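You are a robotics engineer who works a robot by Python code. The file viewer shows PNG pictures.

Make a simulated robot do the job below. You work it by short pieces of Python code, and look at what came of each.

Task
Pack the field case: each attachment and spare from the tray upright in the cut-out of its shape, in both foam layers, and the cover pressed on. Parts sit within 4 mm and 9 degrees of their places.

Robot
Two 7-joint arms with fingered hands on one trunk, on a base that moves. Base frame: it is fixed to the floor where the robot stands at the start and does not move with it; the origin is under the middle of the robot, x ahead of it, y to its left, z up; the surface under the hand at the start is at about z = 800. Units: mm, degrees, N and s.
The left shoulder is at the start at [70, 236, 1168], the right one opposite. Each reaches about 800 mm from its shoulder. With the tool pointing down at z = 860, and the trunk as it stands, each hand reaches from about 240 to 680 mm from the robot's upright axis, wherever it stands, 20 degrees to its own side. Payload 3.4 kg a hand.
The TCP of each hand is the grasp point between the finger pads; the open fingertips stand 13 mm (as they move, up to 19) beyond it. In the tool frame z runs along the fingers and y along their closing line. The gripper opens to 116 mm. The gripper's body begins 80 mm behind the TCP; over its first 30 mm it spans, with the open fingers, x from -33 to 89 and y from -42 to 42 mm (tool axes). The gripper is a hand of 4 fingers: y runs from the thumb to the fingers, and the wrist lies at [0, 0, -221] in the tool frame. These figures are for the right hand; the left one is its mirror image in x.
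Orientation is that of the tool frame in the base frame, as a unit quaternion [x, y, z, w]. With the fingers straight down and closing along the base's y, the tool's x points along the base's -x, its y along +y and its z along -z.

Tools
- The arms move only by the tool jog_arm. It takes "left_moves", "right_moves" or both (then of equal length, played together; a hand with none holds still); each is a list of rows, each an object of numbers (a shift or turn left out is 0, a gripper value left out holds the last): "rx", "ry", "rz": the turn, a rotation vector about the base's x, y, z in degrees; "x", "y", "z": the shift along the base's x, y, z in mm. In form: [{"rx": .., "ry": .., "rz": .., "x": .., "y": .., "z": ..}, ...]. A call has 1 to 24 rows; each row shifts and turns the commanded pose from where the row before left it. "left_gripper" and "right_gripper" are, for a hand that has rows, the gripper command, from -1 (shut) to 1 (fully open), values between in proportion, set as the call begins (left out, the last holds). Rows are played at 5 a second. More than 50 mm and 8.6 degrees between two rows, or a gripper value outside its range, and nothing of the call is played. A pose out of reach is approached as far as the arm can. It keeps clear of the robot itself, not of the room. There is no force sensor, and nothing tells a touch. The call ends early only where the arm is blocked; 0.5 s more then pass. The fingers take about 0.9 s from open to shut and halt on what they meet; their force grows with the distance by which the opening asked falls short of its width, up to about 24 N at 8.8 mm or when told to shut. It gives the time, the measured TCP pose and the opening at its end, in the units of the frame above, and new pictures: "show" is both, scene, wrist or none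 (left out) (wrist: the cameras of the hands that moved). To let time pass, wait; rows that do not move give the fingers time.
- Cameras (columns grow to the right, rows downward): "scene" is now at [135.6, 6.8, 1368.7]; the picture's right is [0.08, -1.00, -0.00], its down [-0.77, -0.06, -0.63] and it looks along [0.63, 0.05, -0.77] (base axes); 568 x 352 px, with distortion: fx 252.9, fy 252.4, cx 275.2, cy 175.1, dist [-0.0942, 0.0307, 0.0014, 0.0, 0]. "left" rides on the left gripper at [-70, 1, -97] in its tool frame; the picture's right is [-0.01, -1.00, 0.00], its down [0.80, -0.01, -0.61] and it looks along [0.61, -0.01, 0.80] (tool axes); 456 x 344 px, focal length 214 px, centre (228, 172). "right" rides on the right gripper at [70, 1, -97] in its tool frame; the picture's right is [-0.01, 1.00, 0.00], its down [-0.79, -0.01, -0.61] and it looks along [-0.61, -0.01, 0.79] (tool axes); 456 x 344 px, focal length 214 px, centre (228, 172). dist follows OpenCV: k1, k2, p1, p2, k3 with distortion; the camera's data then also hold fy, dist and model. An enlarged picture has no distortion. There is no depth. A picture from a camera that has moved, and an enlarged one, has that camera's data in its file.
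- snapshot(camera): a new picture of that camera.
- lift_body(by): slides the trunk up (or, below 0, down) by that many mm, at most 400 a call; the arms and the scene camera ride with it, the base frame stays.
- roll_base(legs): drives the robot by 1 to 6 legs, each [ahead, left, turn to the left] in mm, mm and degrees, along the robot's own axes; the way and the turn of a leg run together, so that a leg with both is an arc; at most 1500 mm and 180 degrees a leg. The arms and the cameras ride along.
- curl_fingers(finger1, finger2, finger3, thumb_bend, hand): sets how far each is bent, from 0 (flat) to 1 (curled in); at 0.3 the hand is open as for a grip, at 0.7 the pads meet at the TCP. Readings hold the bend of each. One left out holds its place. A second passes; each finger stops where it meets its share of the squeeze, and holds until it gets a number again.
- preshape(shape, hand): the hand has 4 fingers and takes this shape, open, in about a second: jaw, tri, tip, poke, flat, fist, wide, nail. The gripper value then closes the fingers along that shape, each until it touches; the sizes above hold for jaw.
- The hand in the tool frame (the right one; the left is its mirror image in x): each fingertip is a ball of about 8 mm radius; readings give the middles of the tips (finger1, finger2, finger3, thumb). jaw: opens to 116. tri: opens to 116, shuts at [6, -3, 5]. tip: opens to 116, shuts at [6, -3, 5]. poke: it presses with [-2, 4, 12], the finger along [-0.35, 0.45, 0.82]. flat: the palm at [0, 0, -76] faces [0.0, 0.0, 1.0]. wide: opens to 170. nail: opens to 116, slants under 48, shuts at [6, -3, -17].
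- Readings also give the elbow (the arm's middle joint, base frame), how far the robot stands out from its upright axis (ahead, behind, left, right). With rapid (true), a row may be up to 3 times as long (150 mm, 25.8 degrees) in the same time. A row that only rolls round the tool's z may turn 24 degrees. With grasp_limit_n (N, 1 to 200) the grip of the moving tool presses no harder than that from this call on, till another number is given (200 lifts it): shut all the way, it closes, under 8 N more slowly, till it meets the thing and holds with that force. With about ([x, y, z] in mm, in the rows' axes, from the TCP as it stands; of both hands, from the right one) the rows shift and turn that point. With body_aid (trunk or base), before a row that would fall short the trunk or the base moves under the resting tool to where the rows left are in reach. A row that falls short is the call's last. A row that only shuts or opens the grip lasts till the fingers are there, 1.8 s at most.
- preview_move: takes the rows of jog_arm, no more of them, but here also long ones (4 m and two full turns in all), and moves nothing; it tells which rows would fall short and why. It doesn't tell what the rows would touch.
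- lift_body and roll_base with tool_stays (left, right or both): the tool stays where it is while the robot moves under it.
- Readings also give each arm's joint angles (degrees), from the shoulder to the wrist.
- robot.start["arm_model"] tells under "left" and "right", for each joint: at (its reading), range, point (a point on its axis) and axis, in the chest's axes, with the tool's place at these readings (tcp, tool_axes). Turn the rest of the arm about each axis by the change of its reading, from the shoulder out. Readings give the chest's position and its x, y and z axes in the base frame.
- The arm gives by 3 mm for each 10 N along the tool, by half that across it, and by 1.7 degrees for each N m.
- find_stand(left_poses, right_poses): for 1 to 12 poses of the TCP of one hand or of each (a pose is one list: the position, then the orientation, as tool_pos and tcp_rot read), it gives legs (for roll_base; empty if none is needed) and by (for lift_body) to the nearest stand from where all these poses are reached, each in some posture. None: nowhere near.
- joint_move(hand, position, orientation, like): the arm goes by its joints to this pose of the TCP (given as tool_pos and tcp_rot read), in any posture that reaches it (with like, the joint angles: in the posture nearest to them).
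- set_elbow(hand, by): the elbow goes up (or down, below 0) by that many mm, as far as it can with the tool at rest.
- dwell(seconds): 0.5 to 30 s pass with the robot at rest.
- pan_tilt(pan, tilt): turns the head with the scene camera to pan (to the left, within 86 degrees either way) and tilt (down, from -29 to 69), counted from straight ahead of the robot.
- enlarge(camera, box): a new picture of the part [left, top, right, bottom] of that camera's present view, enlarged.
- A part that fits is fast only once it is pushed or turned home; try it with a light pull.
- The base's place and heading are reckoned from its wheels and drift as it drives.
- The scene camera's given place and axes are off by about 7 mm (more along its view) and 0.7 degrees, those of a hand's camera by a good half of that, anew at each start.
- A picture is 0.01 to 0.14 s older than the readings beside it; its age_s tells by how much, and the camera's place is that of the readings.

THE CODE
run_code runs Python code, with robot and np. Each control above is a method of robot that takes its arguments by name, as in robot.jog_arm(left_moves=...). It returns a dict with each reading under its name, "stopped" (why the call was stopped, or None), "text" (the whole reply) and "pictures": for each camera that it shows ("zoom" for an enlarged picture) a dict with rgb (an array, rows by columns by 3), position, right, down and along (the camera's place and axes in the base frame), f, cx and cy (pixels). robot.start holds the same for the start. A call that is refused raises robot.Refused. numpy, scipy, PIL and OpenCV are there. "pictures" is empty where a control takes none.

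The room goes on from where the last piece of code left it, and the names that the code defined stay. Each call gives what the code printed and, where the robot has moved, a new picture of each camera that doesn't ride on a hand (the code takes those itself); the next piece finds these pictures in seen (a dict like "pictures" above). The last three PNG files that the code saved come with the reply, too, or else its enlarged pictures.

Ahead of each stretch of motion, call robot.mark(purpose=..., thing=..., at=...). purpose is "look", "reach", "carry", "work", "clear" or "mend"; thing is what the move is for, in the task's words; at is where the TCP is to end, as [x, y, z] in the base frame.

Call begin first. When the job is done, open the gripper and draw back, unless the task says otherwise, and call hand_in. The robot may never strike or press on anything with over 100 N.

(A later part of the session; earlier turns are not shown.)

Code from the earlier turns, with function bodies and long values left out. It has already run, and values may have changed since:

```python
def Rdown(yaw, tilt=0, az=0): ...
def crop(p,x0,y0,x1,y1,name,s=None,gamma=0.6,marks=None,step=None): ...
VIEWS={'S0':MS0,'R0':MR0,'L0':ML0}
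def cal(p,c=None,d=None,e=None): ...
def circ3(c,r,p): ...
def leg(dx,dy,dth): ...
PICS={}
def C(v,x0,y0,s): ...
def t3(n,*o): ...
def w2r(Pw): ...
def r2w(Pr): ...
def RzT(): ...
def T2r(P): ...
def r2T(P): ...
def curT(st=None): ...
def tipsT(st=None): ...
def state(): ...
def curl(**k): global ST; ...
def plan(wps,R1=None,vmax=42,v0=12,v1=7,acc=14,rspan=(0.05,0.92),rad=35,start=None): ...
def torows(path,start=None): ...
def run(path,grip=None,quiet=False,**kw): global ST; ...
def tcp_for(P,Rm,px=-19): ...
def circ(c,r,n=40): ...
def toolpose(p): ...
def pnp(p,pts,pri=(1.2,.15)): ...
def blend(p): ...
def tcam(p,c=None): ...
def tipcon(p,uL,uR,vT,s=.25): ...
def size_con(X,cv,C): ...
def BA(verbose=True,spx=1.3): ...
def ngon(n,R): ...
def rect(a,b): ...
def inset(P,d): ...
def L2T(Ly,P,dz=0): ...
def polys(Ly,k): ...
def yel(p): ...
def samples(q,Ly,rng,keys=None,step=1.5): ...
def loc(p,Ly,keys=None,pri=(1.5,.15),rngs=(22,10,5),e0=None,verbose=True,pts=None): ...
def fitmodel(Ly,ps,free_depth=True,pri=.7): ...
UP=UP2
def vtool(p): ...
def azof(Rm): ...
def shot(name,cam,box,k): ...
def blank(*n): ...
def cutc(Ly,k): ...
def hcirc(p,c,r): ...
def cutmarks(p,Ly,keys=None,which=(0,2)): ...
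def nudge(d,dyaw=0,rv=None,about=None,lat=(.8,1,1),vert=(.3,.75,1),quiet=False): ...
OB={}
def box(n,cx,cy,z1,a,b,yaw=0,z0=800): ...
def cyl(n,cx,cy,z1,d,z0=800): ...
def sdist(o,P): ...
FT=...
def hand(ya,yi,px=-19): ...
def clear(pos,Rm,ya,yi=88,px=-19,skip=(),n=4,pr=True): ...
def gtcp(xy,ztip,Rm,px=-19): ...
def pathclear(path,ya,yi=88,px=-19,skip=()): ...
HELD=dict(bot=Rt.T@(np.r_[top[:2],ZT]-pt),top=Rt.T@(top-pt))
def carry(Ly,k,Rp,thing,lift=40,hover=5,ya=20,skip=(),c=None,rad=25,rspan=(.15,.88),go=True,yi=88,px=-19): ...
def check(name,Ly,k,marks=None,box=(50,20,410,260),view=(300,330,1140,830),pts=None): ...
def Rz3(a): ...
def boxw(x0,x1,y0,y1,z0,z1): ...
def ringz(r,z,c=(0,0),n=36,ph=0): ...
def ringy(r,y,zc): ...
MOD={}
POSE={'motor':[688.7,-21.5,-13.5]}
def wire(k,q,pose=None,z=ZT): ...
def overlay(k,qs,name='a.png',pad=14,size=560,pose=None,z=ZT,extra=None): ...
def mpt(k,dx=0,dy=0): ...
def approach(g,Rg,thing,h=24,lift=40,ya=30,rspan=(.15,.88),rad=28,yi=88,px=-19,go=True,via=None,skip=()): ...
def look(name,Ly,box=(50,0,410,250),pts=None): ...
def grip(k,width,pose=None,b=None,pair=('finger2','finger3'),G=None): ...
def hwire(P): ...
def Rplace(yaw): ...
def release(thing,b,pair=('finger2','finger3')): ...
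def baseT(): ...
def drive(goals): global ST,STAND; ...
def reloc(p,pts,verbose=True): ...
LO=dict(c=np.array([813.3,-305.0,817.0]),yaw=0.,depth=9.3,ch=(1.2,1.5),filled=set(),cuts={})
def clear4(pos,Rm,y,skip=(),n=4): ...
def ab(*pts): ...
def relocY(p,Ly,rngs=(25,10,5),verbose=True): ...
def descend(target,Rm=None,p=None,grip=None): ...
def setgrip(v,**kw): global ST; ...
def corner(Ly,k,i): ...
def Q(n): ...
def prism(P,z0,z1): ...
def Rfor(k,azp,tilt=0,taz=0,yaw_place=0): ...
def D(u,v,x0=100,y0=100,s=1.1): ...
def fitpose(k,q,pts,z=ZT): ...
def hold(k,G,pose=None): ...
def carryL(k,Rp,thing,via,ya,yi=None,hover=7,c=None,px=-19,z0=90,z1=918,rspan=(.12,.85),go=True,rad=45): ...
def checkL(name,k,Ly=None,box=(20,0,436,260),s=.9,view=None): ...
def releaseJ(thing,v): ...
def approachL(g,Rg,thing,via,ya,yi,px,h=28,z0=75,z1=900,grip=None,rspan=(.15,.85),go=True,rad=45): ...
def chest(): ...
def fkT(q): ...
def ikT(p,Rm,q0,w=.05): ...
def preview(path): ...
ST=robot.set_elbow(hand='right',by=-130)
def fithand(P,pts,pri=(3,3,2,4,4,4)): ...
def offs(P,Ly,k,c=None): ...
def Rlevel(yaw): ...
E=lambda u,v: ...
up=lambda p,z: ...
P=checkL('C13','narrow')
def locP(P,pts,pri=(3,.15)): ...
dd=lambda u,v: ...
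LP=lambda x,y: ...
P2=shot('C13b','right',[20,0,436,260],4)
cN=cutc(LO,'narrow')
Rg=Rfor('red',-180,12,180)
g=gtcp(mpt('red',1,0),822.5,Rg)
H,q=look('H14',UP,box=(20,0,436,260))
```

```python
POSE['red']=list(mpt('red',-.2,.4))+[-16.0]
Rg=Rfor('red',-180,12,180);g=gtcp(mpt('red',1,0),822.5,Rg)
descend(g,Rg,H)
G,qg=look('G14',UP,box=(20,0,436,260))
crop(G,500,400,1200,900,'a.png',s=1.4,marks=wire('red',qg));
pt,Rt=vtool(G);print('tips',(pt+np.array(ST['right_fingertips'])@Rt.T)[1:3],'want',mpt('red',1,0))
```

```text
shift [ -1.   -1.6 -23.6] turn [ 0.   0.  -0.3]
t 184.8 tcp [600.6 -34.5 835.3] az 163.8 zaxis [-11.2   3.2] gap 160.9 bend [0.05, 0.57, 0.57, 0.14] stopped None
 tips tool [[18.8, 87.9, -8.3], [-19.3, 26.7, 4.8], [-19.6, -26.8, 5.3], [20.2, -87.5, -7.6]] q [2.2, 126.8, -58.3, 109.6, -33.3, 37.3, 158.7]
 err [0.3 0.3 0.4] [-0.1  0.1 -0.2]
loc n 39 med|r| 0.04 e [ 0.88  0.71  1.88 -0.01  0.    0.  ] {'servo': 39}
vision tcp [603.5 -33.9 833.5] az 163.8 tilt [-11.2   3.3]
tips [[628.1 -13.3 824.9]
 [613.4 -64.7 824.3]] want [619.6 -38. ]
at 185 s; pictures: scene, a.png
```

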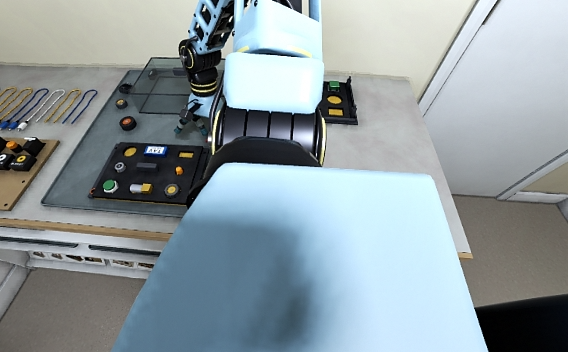

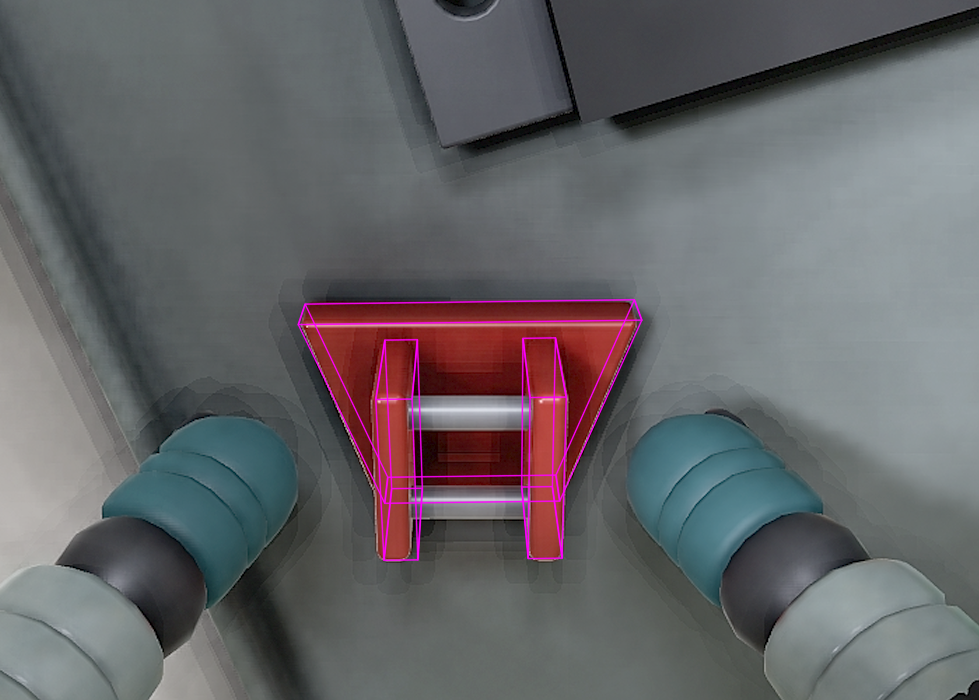

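```python
grip('red',21,G=G)
del OB['red'];del OB['redplate']
HELD['bot'][1]=-.4
G2=shot('G14b','right',[20,0,436,260],4)
crop(G2,500,400,1200,900,'a.png',s=1.4,marks=hwire(G2));
cD=L2T(LO,[-57.2,79.7])[0];print(cD,MOD['red'][0])
carryL('red',Rplace(0),'red coupler',[[670,-150,905]],17,88,z0=70,z1=905,hover=6,c=cD,go=False)
```

```text
t 185.7 tcp [600.7 -34.6 835.4] az 163.8 zaxis [-11.2   3.2] gap 160.9 bend [0.05, 0.64, 0.64, 0.14] stopped None
 tips tool [[18.8, 87.9, -8.3], [-19.1, 17.8, 3.4], [-19.6, -15.7, 4.4], [20.2, -87.5, -7.6]] q [2.2, 126.9, -58.3, 109.6, -33.4, 37.2, 158.7]
pinch gap 17.5 for width 21
held [-21.3   0.6  25.5]
[ 753.8 -224.7  821. ] [[-12.7  21.    0. ]
 [ 12.7  11.5   0. ]
 [ 12.7 -11.5   0. ]
 [-12.7 -21.    0. ]]
path clearance [15.8, 27.4, 48.6, 69.0, 56.6, 55.9, 41.5, 24.7, 18.7, 16.3, 13.6] (13.1, 'pinFL', 'act+')
part clearance [8, 27, 57, 66, 74, 57, 28, 32, 26, 10, 6]
11 rows; every row is in reach
at 186 s; pictures: scene, a.png
```

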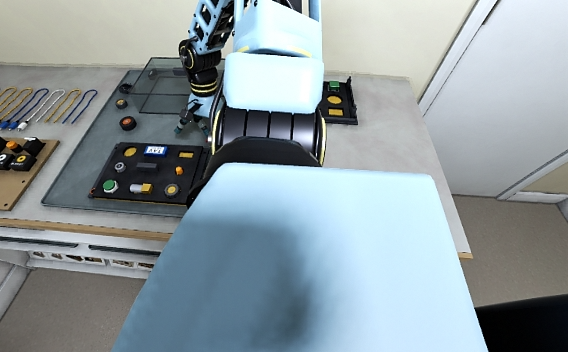

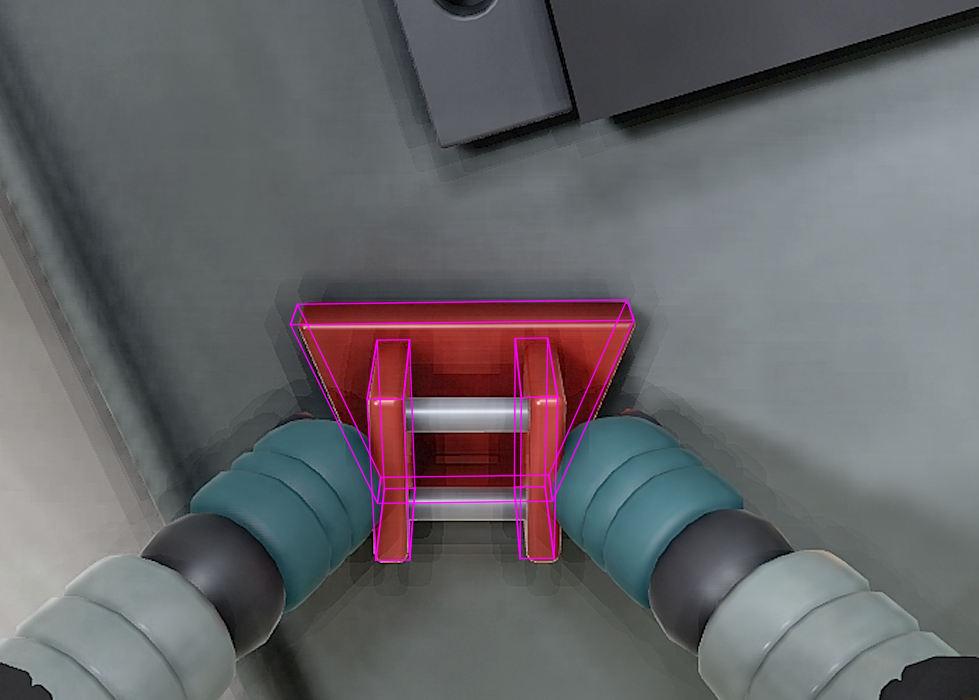

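```python
HELD['bot'][1]=.1
carryL('red',Rplace(0),'red coupler',[[670,-150,905]],17,88,z0=70,z1=905,hover=6,c=cD)
P=shot('C14','right',[20,0,436,260],4);P['e']=np.zeros(6)
crop(P,280,100,1400,900,'a.png',s=1.25,marks=cutmarks(P,LO,which=(0,))+hwire(P));offs(P,LO,'red',cD)
```

```text
path clearance [15.8, 27.4, 48.7, 69.0, 56.6, 55.9, 41.5, 24.7, 19.0, 16.7, 14.0] (13.4, 'pinFL', 'act+')
part clearance [8, 27, 57, 66, 74, 57, 27, 32, 26, 10, 6]
11 rows; every row is in reach
t 188.4 tcp [ 738.9 -225.   855.6] az 180.0 zaxis [-11.7   0.4] gap 160.9 bend [0.05, 0.64, 0.64, 0.14] stopped None
 tips tool [[18.8, 87.9, -8.3], [-18.8, 17.4, 4.7], [-18.8, -15.6, 4.2], [20.2, -87.5, -7.6]] q [30.6, 126.4, -97.2, 83.6, -29.7, 57.4, 108.1]
 err [ 0.7 -0.2 -0.7] [0.3 0.  0.1]
bottom - cut [1.  0.2 5. ] yaw 0.1 part tilt [ 0.1 -0.2] tips above foam [38.7 18.  18.3 37.5]
at 188 s; pictures: scene, a.png
```

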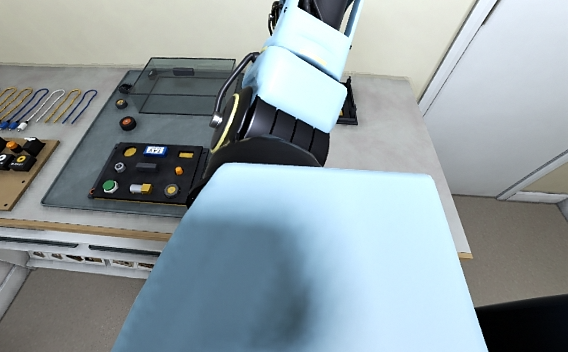

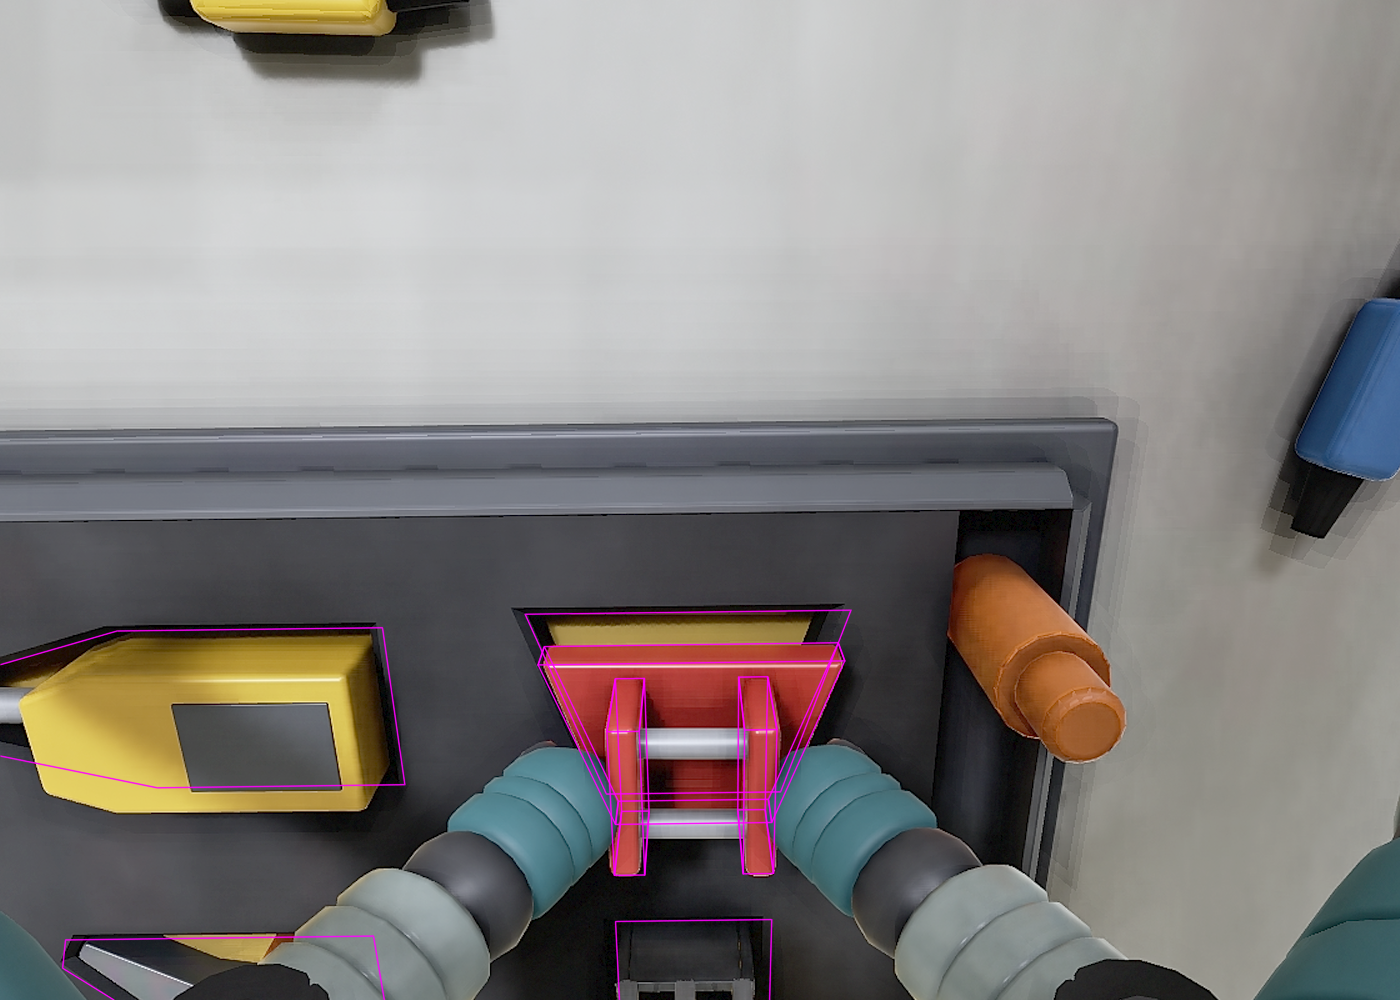

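```python
locP(P,[(LP(-72.3,103.5),dd(845,604)),(LP(-72.3,55.5),dd(512,608)),(LP(-17.8,92.9),dd(764,917)),(LP(-17.8,66.7),dd(608,919)),(LP(-70.3,34.7),dd(376,623)),(LP(-15.4,25.8),dd(366,932))])
b=offs(P,LO,'red',cD)
pt,Rt=vtool(P);clear(pt+[-b[0],-b[1],-b[2]-8.5],Rt,23,88,-19,n=6);
crop(P,580,500,1100,900,'a.png',s=2.4,marks=cutmarks(P,LO,which=(0,))+hwire(P));
```

```text
e [ 1.1  0.6  0.3  0.  -0.  -0. ] res [-0.2  0.4  2.2  0.4  0.4 -0.8  0.  -0.8 -1.9  0.2 -0.2  0.6]
vision tcp [ 739.8 -223.6  855.3] az -180.0
bottom - cut [1.6 1.4 4.9] yaw 0.2 part tilt [ 0.1 -0.2] tips above foam [38.7 17.9 18.3 37.5]
[(3.0, 'case', 'act-'), (8.4, 'pinFL', 'act+'), (8.5, 'postFL', 'act+'), (11.9, 'hammer', 'act-'), (31.9, 'narrow', 'act+'), (37.7, 'ripper', 'act-')]
at 188 s; pictures: a.png
```

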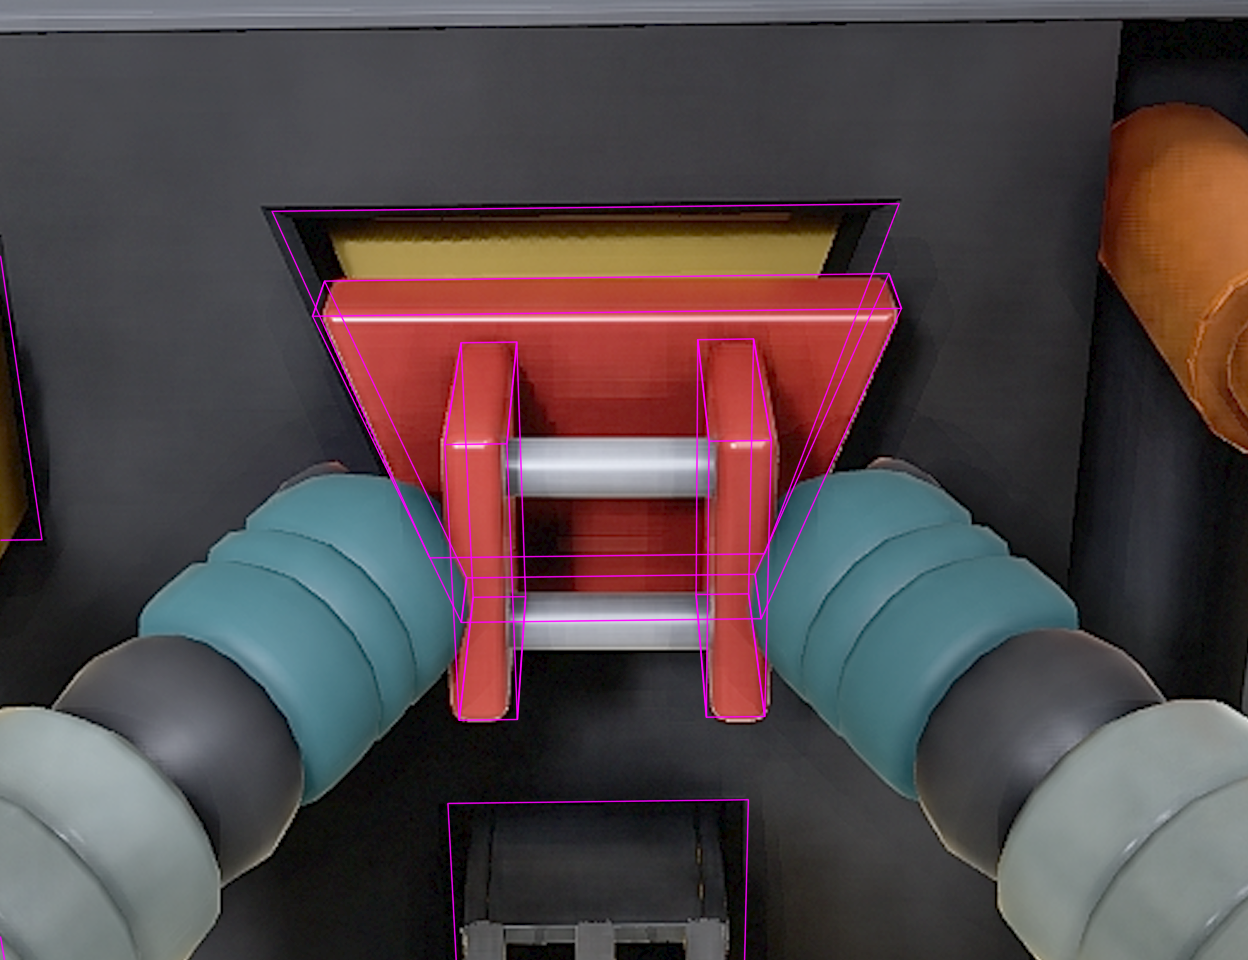

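```python
nudge([-1.6,-1.6,-13],-.1)
P2=shot('C14b','right',[20,0,436,260],4);P2['e']=P['e'].copy();offs(P2,LO,'red',cD)
crop(P2,280,100,1400,900,'a.png',s=1.25,marks=cutmarks(P2,LO,which=(0,))+hwire(P2));
```

```text
t 189.3 tcp [ 738.2 -226.   842.7] az -179.9 zaxis [-11.7   0.2] gap 160.9 bend [0.05, 0.64, 0.64, 0.14] stopped None
 tips tool [[18.8, 87.9, -8.3], [-18.8, 17.4, 4.7], [-18.8, -15.6, 4.2], [20.2, -87.5, -7.6]] q [30.9, 124.9, -98.7, 83.3, -29.4, 55.8, 107.6]
 err [0.9 0.5 0.1] [-0.1 -0.   0.2]
bottom - cut [ 0.8  0.1 -7.8] yaw 0.2 part tilt [ 0.1 -0.2] tips above foam [25.8  5.1  5.5 24.9]
at 189 s; pictures: scene, a.png
```

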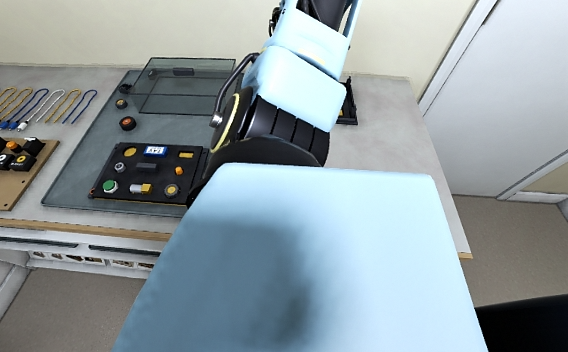

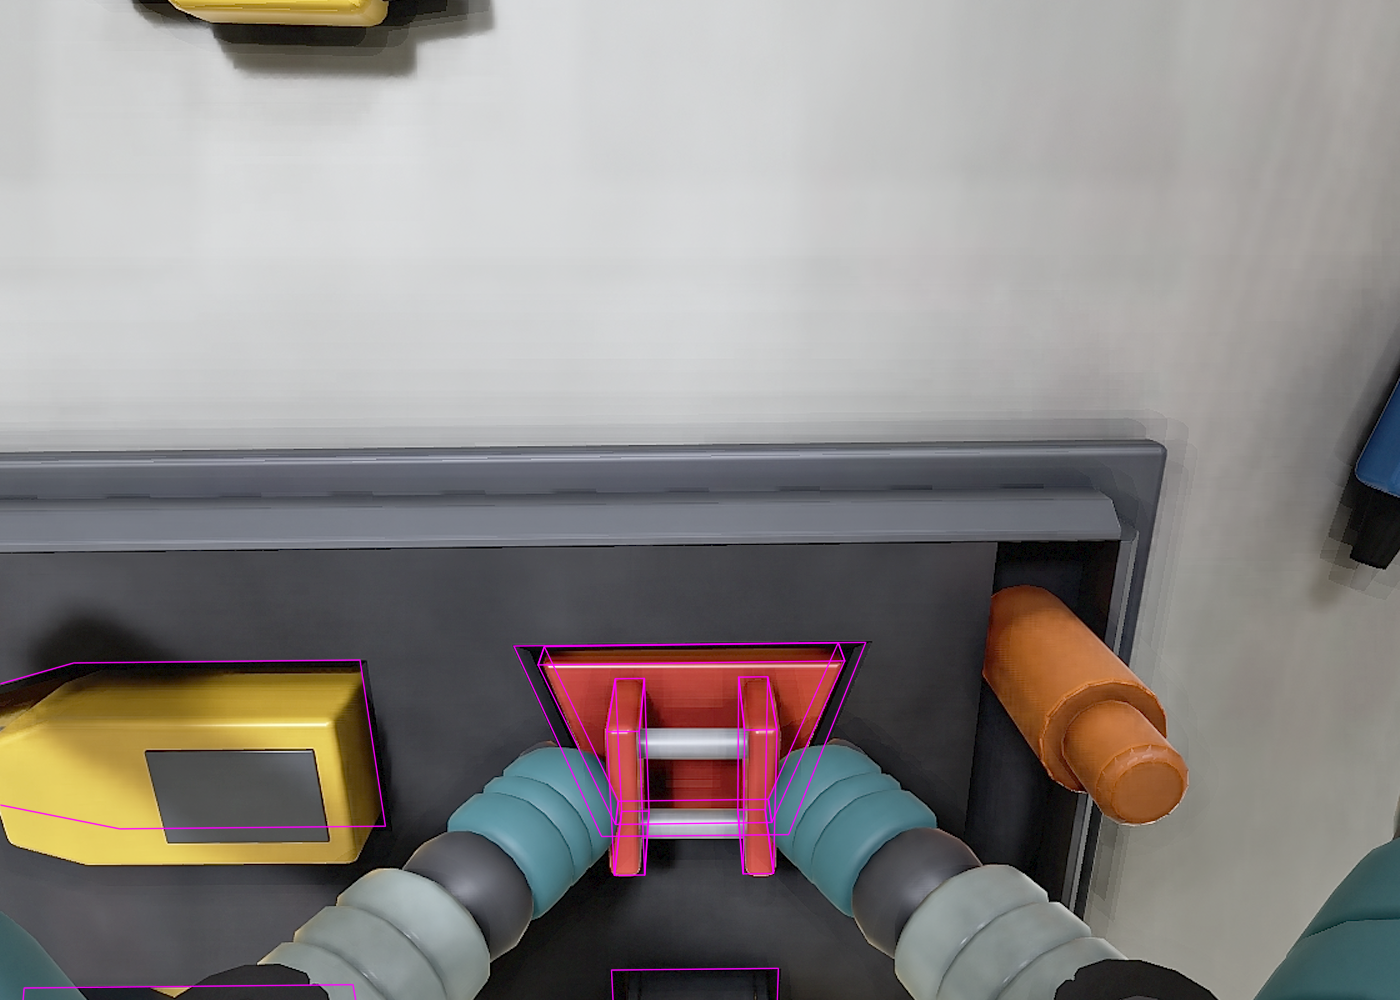

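```python
release('red coupler',.595)
LO['filled'].add('red');box('red',cD[0],cD[1],836,22,22)
print(baseT(),ST.keys())
print({k:OB[k] for k in ('medium','servo','sw1','wheelA','cover','wall','rimL','rimB')})
print([ (k,PICS[k].get('stand'),PICS[k]['cam']) for k in PICS][:200]);print(list(VIEWS))
```

```text
t 190.2 tcp [ 738.  -226.2  842.8] az -179.9 zaxis [-11.7   0.2] gap 160.9 bend [0.05, 0.59, 0.59, 0.14] stopped None
 tips tool [[18.8, 87.9, -8.3], [-18.9, 23.3, 4.1], [-19.6, -24.7, 5.6], [20.2, -87.5, -7.6]] q [30.9, 124.9, -98.7, 83.3, -29.4, 55.8, 107.6]
(array([  82.8, -295.8]), np.float64(90.20626779416344)) dict_keys(['stopped', 'text', 'clock', 'left_tool_pos', 'left_tcp_rot', 'left_finger_gap', 'left_shape', 'left_bend', 'left_fingertips', 'left_joint angles', 'left_elbow', 'right_tool_pos', 'right_tcp_rot', 'right_finger_gap', 'right_shape', 'right_bend', 'right_fingertips', 'right_joint angles', 'right_elbow', 'trunk travel left (down, up)', 'robot x, y, heading', 'stands out', 'chest position', 'chest axes', 'head pan, tilt', 'pictures'])
{'medium': ('b', 818, 299, 800, 830, 15.0, 20.0, -15), 'servo': ('b', 909, 248.3, 800, 828, 18.75, 8.75, 0), 'sw1': ('c', 749, 297, 800, 823, 16.5, 0, 0), 'wheelA': ('c', 661.5, 235, 800, 825, 21.0, 0, 0), 'cover': ('b', 814, 84.5, 800, 881, 95.5, 144.0, 0), 'wall': ('b', 1065, 0, 800, 2000, 100.0, 1500.0, 0), 'rimL': ('b', 655, 356, 800, 810, 280.0, 3.5, 0), 'rimB': ('b', 937, 140, 800, 812, 3.0, 215.0, 0)}
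[('S1', 1, 'scene'), ('R1', 1, 'right'), ('Rf', 1, 'right'), ('R2', 1, 'right'), ('R3', 1, 'right'), ('P1', 1, 'right'), ('P2', 1, 'right'), ('H2', 1, 'right'), ('G2', 1, 'right'), ('G2b', 1, 'right'), ('P3', 1, 'right'), ('P3b', 1, 'right'), ('H4', 1, 'right'), ('G4', 1, 'right'), ('P4', 1, 'right'), ('rel', 5, 'right'), ('H5', 1, 'right'), ('P5', 1, 'right'), ('H6', 1, 'right'), ('P6', 1, 'right'), ('H7', 1, 'right'), ('P7', 1, 'right'), ('L2', 2, 'left'), ('S2', 2, 'scene'), ('R5', 2, 'right'), ('S3', 3, 'scene'), ('L3', 3, 'left'), ('H8', 3, 'right'), ('G8', 3, 'right'), ('S4', 4, 'scene'), ('P8', 4, 'right'), ('P8b', 4, 'right'), ('H9', 4, 'right'), ('G9', 4, 'right'), ('P9', 4, 'right'), ('H10', 5, 'right'), ('S5', 4, 'scene'), ('S6', 5, 'scene'), ('G10', 5, 'right'), ('P10', 5, 'right'), ('H11', 5, 'right'), ('G11', 5, 'right'), ('P11', 5, 'right'), ('P11b', 5, 'right'), ('H12', 5, 'right'), ('G12', 5, 'right'), ('P12', 5, 'right'), ('H13', 5, 'right'), ('G13', 5, 'right'), ('G13b', 5, 'right'), ('C13', 5, 'right'), ('C13b', 5, 'right'), ('H14', 5, 'right'), ('G14', 5, 'right'), ('G14b', 5, 'right'), ('C14', 5, 'right'), ('C14b', 5, 'right')]
['S0', 'R0', 'L0', 'S1', 'R1', 'R2', 'R3', 'S2', 'L2']
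at 190 s; pictures: scene, b.png
```

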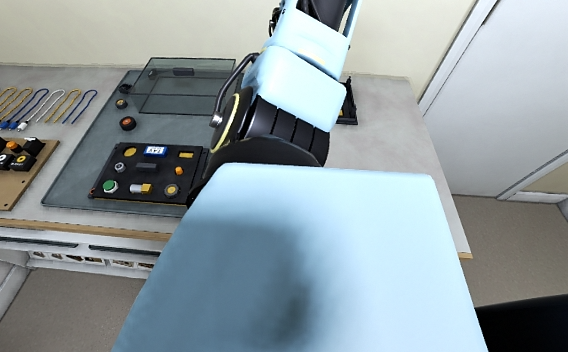

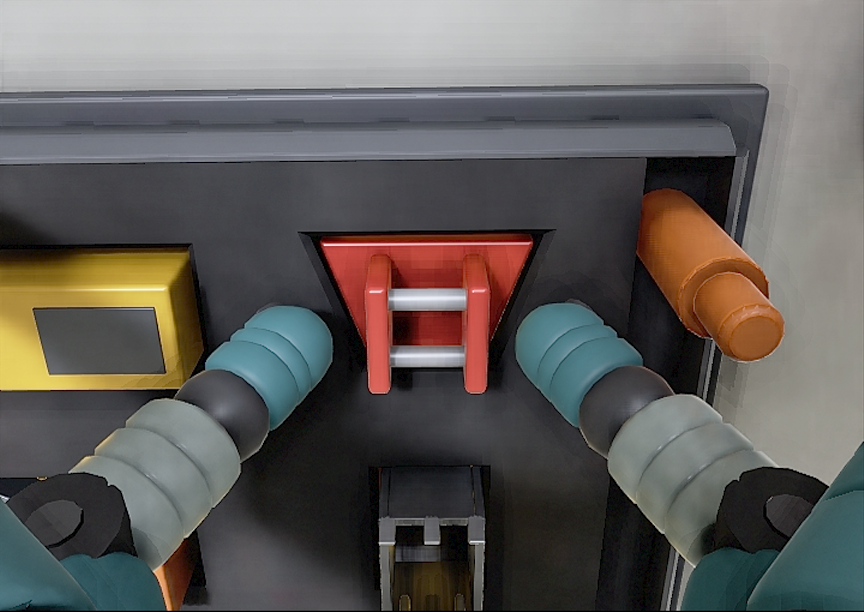

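```python
print(FT);print([ (j['range']) for j in robot.start['arm_model']['right']['joints']] if 'joints' in robot.start['arm_model']['right'] else robot.start['arm_model']['right'])
print('elbow',r2T(ST['right_elbow']),'shoulder',fkT(ST['right_joint angles'])[2][1],ST['stands out'],ST['trunk travel left (down, up)'])
MOD['servo']=boxw(-18.75,18.75,-8.75,8.75,0,19.8);POSE['servo']=[908.8,248.3,0]
MOD['medium']=boxw(-15,15,-20,20,0,20.5);POSE['medium']=[818,299,-15]
overlay('servo',[Q('H8'),Q('G8')],size=650,pad=40)
overlay('medium',[Q('H8'),Q('G8')],name='b.png',size=650,pad=30)
print(UP['cuts']['servo'],LO['cuts']['medium'])
```

```text
[[  8.    6.   19.  -10.   37.  -40. ]
 [ 17.    6.7  27.  -10.   40.  -41. ]
 [ 27.    5.   34.  -12.5  43.5 -43. ]
 [ 66.    5.   63.5 -16.5  57.  -49. ]
 [ 88.   -8.   79.  -26.   61.  -54. ]]
{'at': [95.04, 43.62, -67.41, 97.16, -82.63, 115.23, 145.91], 'range': [[-66.0, 170.0], [-23.0, 147.0], [-147.0, 147.0], [2.0, 144.0], [-164.0, 164.0], [-115.0, 115.0], [-172.0, 172.0]], 'point': [[66.5, -169.2, 0.3], [66.5, -236.1, 0.3], [125.6, -292.7, 5.7], [280.9, -405.6, 30.9], [352.5, -350.1, 76.0], [456.8, -195.5, 164.4], [457.0, -195.5, 109.4]], 'axis': [[0.0, -1.0, 0.0], [0.0908, 0.0, -0.9959], [0.7209, -0.6899, 0.0657], [-0.3477, -0.2781, 0.8954], [0.505, 0.7491, 0.4287], [-0.8281, 0.5606, -0.0043], [0.0051, -0.0001, -1.0]], 'slides': [False, False, False, False, False, False, False], 'tcp': [457.9, -195.5, -57.0], 'tool_axes': [[-1.0, 0.0001, -0.0051], [0.0001, 1.0, -0.0001], [0.0051, -0.0001, -1.0]]}
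elbow [ 559.8 -295.9 1261.2] shoulder [ 321.6 -228.3 1147.6] [564.0, 263.0, 485.0, 749.0] [-655.0, 285.0]
crop origin 377.0 72.0 scale 1.566
crop origin 135.0 -161.0 scale 1.252
crop origin 902.0 356.0 scale 1.522
crop origin 794.0 175.0 scale 1.240
[[  68.9  -59.2]
 [  68.9 -101.1]
 [  47.  -101.1]
 [  47.   -59.2]] [[ -39.4  -57.4]
 [ -39.4 -103.1]
 [ -75.4 -103.1]
 [ -75.4  -57.4]]
at 190 s; pictures: a.png, b.png
```

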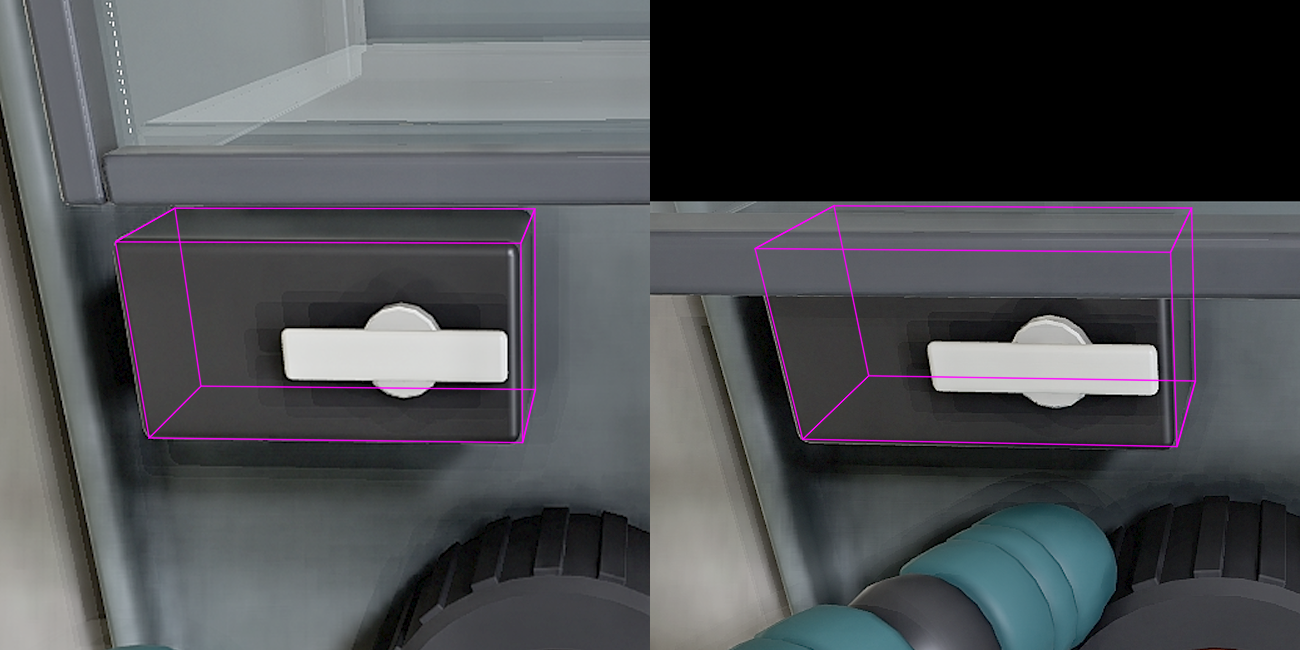

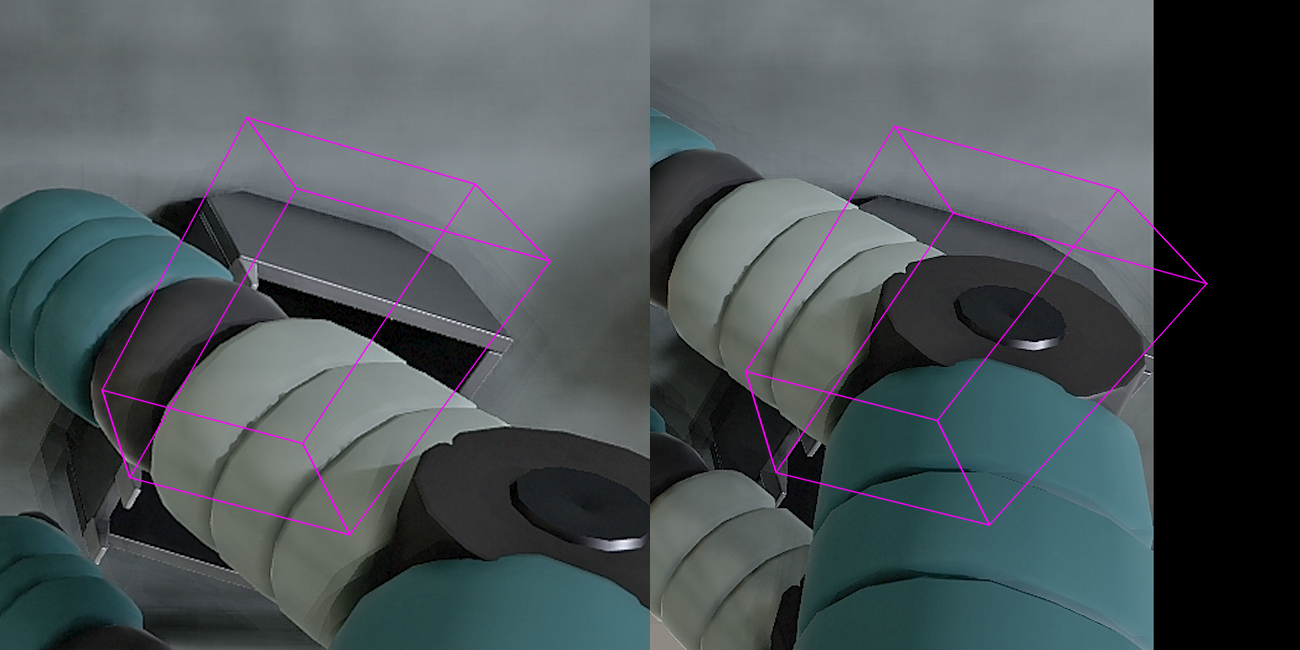

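```python
S0=-228.3
def tryp(p,Rm,s,dz=0,via=None):
    """preview a pose as if the shoulder were at y'=s and the trunk dz higher"""
    p=np.array(p,float)-[0,s-S0,dz];p0,R0=curT()
    path=[(p0+[0,0,100],R0)]+([(np.array(via,float),Rm)] if via is not None else [])+[(p+[0,0,60],Rm),(p,Rm)]
    t=robot.preview_move(right_moves=torows(path))['text'].split('\n')[0]
    return t[:160]
def servopose(c,lean,zfar=821):
    Rm=Rdown(-90,lean,0);far=np.array([19,-(26.75+c),5.5]);cen=np.array([19,-c,5.5])
    p=np.array([908.8,249.3,0])-Rm@cen;p[2]=zfar-(Rm@far)[2];return p,Rm
for c,lean in ((14,3),(14,4),(17,4),(17,6)):
    p,Rm=servopose(c,lean)
    for s,dz in ((220,0),(260,0),(180,-60),(220,-60)):
        w=p-Rm[:,2]*221;print(c,lean,s,dz,'dist %.0f'%np.linalg.norm(w-[321.6,s,1147.6+dz]),tryp(p,Rm,s,dz))
```

```text
14 3 220 0 dist 573 every row is in reach
14 3 260 0 dist 571 every row is in reach
14 3 180 -60 dist 570 every row is in reach
14 3 220 -60 dist 565 every row is in reach
14 4 220 0 dist 569 every row is in reach
14 4 260 0 dist 567 every row is in reach
14 4 180 -60 dist 566 every row is in reach
14 4 220 -60 dist 561 every row is in reach
17 4 220 0 dist 566 every row is in reach
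17 4 260 0 dist 564 every row is in reach
17 4 180 -60 dist 563 every row is in reach
17 4 220 -60 dist 558 every row is in reach
17 6 220 0 dist 559 every row is in reach
17 6 260 0 dist 557 every row is in reach
17 6 180 -60 dist 556 every row is in reach
17 6 220 -60 dist 551 every row is in reach
at 190 s; pictures: scene
```

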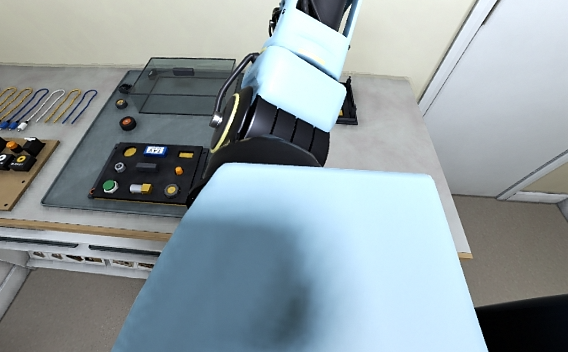

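```python
def qat(p,Rm,s,dz=0):
    q,e=ikT(np.array(p)-[0,s-S0,dz],Rm,ST['right_joint angles']);return np.round(q).astype(int).tolist(),round(e,1)
cS=cutc(UP,'servo');cW=cutc(UP,'sw_far');print(cS,cW)
poses={'servo place':(cS+[19,15,12],Rdown(-180,4.5,-90)),
       'sw pick':(np.array([749,297+19,828]),Rdown(-90,0,0)),
       'sw place':(cW+[0,19,18],Rdown(-90,0,0)),'sw place135':(cW+[13,13,18],Rdown(-135,0,0)),
       'medium pick':(np.array([819-17+6,306+3,830]),Rz3(-15)@Rdown(-180,8,180)),
       'medium pick2':(np.array([819-17+6,306+3,830]),Rz3(-15)@Rdown(-180,8,0))}
for s in (-60,-20,20,60):
    for n,(p,Rm) in poses.items():
        w=p-Rm[:,2]*221;print(s,n,'dist %.0f'%np.linalg.norm(w-[321.6,s,1147.6]),qat(p,Rm,s),tryp(p,Rm,s))
print(Rdown(-180,8,180)[:,2],Rdown(-180,8,0)[:,2],Rdown(-90,4,0)[:,2])
```

```text
[556.5  24.3 818.8] [556.7 184.4 818.8]
-60 servo place dist 296 ([-16, 145, -60, 130, -25, 14, 138], np.float64(0.1)) every row is in reach
-60 sw pick dist 578 ([81, 59, -109, 23, -67, 76, 51], np.float64(0.6)) every row is in reach
-60 sw place dist 364 ([44, 103, -66, 114, -90, 66, 104], np.float64(0.1)) every row is in reach
-60 sw place135 dist 369 ([42, 104, -66, 113, -89, 65, 146], np.float64(0.1)) every row is in reach
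-60 medium pick dist 638 ([73, 61, -85, 12, -76, 79, 145], np.float64(46.6)) right hand would fall short: row 2, 3 (row 2: joint 1 at its end (1 is at the shoulder); short by 84.0 mm and 3.0 degrees; no clear posture reaches the last pos
-60 medium pick2 dist 600 ([76, 56, -96, 12, -81, 73, 152], np.float64(16.7)) right hand would fall short: row 2, 3 (row 2: joint 1 at its end (1 is at the shoulder); short by 31.0 mm and 2.0 degrees; no clear posture reaches the last pos
-20 servo place dist 282 ([-12, 144, -70, 133, -26, 11, 132], np.float64(0.1)) right hand would fall short: row 2 (row 2: joint 2 at its end (1 is at the shoulder); short by 72.0 mm and 5.0 degrees; another posture of the arm reaches the l
-20 sw pick dist 553 ([74, 76, -91, 47, -82, 76, 60], np.float64(0.2)) every row is in reach
-20 sw place dist 336 ([37, 112, -66, 121, -88, 58, 103], np.float64(0.1)) every row is in reach
-20 sw place135 dist 342 ([34, 114, -65, 119, -85, 56, 144], np.float64(0.1)) every row is in reach
-20 medium pick dist 616 ([71, 63, -83, 12, -76, 82, 142], np.float64(29.0)) right hand would fall short: row 2, 3 (row 2: joint 1 at its end (1 is at the shoulder); short by 50.0 mm and 2.0 degrees; no clear posture reaches the last pos
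-20 medium pick2 dist 576 ([81, 65, -112, 25, -72, 71, 154], np.float64(0.2)) every row is in reach
20 servo place dist 274 ([-6, 143, -80, 135, -27, 9, 125], np.float64(0.1)) right hand would fall short: row 2, 3 (row 2: joint 2 at its end (1 is at the shoulder); short by 106.0 mm and 7.0 degrees; another posture of the arm reaches t
20 sw pick dist 529 ([62, 86, -79, 60, -83, 74, 63], np.float64(0.1)) every row is in reach
20 sw place dist 311 ([33, 120, -69, 127, -86, 51, 100], np.float64(0.1)) every row is in reach
20 sw place135 dist 318 ([29, 122, -68, 125, -82, 47, 141], np.float64(0.1)) every row is in reach
20 medium pick dist 596 ([71, 66, -94, 12, -65, 82, 138], np.float64(13.0)) right hand would fall short: row 2, 3 (row 2: joint 1 at its end (1 is at the shoulder); short by 15.0 mm and 1.0 degrees; no clear posture reaches the last pos
20 medium pick2 dist 554 ([70, 80, -89, 46, -88, 72, 162], np.float64(0.1)) every row is in reach
60 servo place dist 272 ([0, 143, -91, 136, -30, 8, 119], np.float64(0.1)) right hand would fall short: row 2, 3 (row 2: joint 2 at its end (1 is at the shoulder); short by 113.0 mm and 8.0 degrees; another posture of the arm reaches t
60 sw pick dist 508 ([48, 94, -71, 69, -79, 70, 64], np.float64(0.1)) every row is in reach
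60 sw place dist 290 ([32, 128, -74, 132, -85, 44, 97], np.float64(0.1)) every row is in reach
60 sw place135 dist 297 ([26, 130, -73, 130, -80, 39, 137], np.float64(0.1)) every row is in reach
60 medium pick dist 578 ([72, 75, -101, 21, -59, 81, 138], np.float64(0.5)) every row is in reach
60 medium pick2 dist 533 ([55, 90, -76, 58, -87, 70, 164], np.float64(0.1)) every row is in reach
[-0.1  0.  -1. ] [ 0.1  0.  -1. ] [ 0.1  0.  -1. ]
at 190 s; pictures: scene
```

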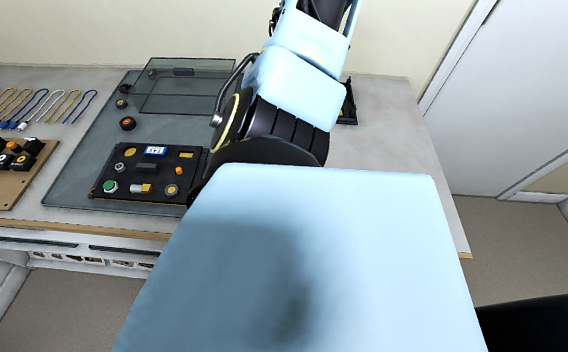

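```python
gS,RS=servopose(15,4.5);print(gS)
p0,_=curT();tp=np.array([815,-195,968.])
path=plan([p0+[0,0,70],tp],RS,v0=8,v1=8,acc=13,vmax=45,rad=35,rspan=(.25,1));pathclear(path,24,88,-19);preview(path)
robot.mark(purpose='reach',thing='servo',at=T2r(gS).tolist());run(path)
```

```text
[893.4 268.3 823.2]
path clearance [3.3, 3.5, 6.4, 13.5, 17.2, 20.4, 26.8, 35.2, 43.8, 51.9, 59.2, 66.2, 73.3, 80.5, 75.9, 65.3, 58.6, 55.4] (6.4, 'red', 'act+')
18 rows; every row is in reach
t 194.4 tcp [ 813.7 -194.9  967.7] az -90.1 zaxis [ 4.6 -0.2] gap 160.9 bend [0.05, 0.59, 0.59, 0.14] stopped None
 tips tool [[18.8, 87.9, -8.3], [-18.9, 23.3, 4.1], [-18.7, -24.5, 5.4], [20.2, -87.5, -7.6]] q [42.1, 134.2, -81.4, 80.8, -55.0, 66.4, 33.9]
 err [-1.3  0.1 -0.3] [-0.2 -0.1 -0.1]
at 194 s; pictures: scene
```

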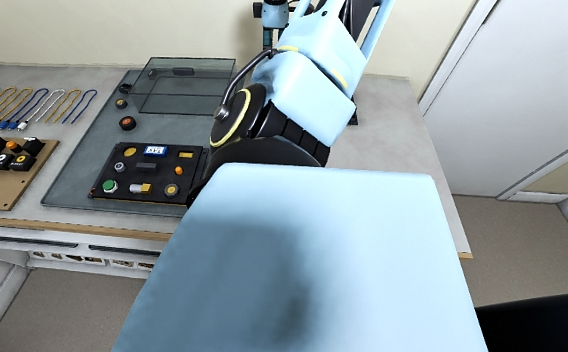

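```python
W1=shot('W1','right',[0,0,456,344],3);W1['e']=np.zeros(6)
bof=lambda y:.3+(66-y)/145
curl(finger1=bof(18.3),thumb_bend=bof(48.3))
bp,_=baseT();drive([(bp[0],bp[1]+460,90.2)])
print(curT()[0],fkT(ST['right_joint angles'])[2][1])
W2=shot('W2','right',[0,0,456,344],3);W2['e']=np.zeros(6);q=cal(W2)
crop(W2,0,0,1368,1032,'a.png',s=1,marks=wire('servo',q)+wire('medium',q)+wire('sw',q,[749,297,0]));
crop(W1,0,0,1368,1032,'b.png',s=1,marks=cutmarks(W1,LO,which=(0,)));
```

```text
t 195.8 tcp [ 813.8 -195.   967.4] az -90.2 zaxis [ 4.6 -0.2] gap 80.2 bend [0.43, 0.59, 0.59, 0.41] stopped None
 tips tool [[18.6, 45.7, 11.4], [-18.9, 23.3, 4.1], [-18.7, -24.5, 5.4], [19.4, -48.9, 5.2]] q [42.1, 134.1, -81.4, 80.8, -55.0, 66.4, 33.9]
legs [[460.   -1.6  -0. ]]
None [97.9, 145.2, 83.6] (array([ 86., 152.]), np.float64(90.20626779416344)) 199.2
[816.5 251.5 967.4] [ 326.6  220.3 1147.9]
at 199 s; pictures: scene, a.png, b.png
```

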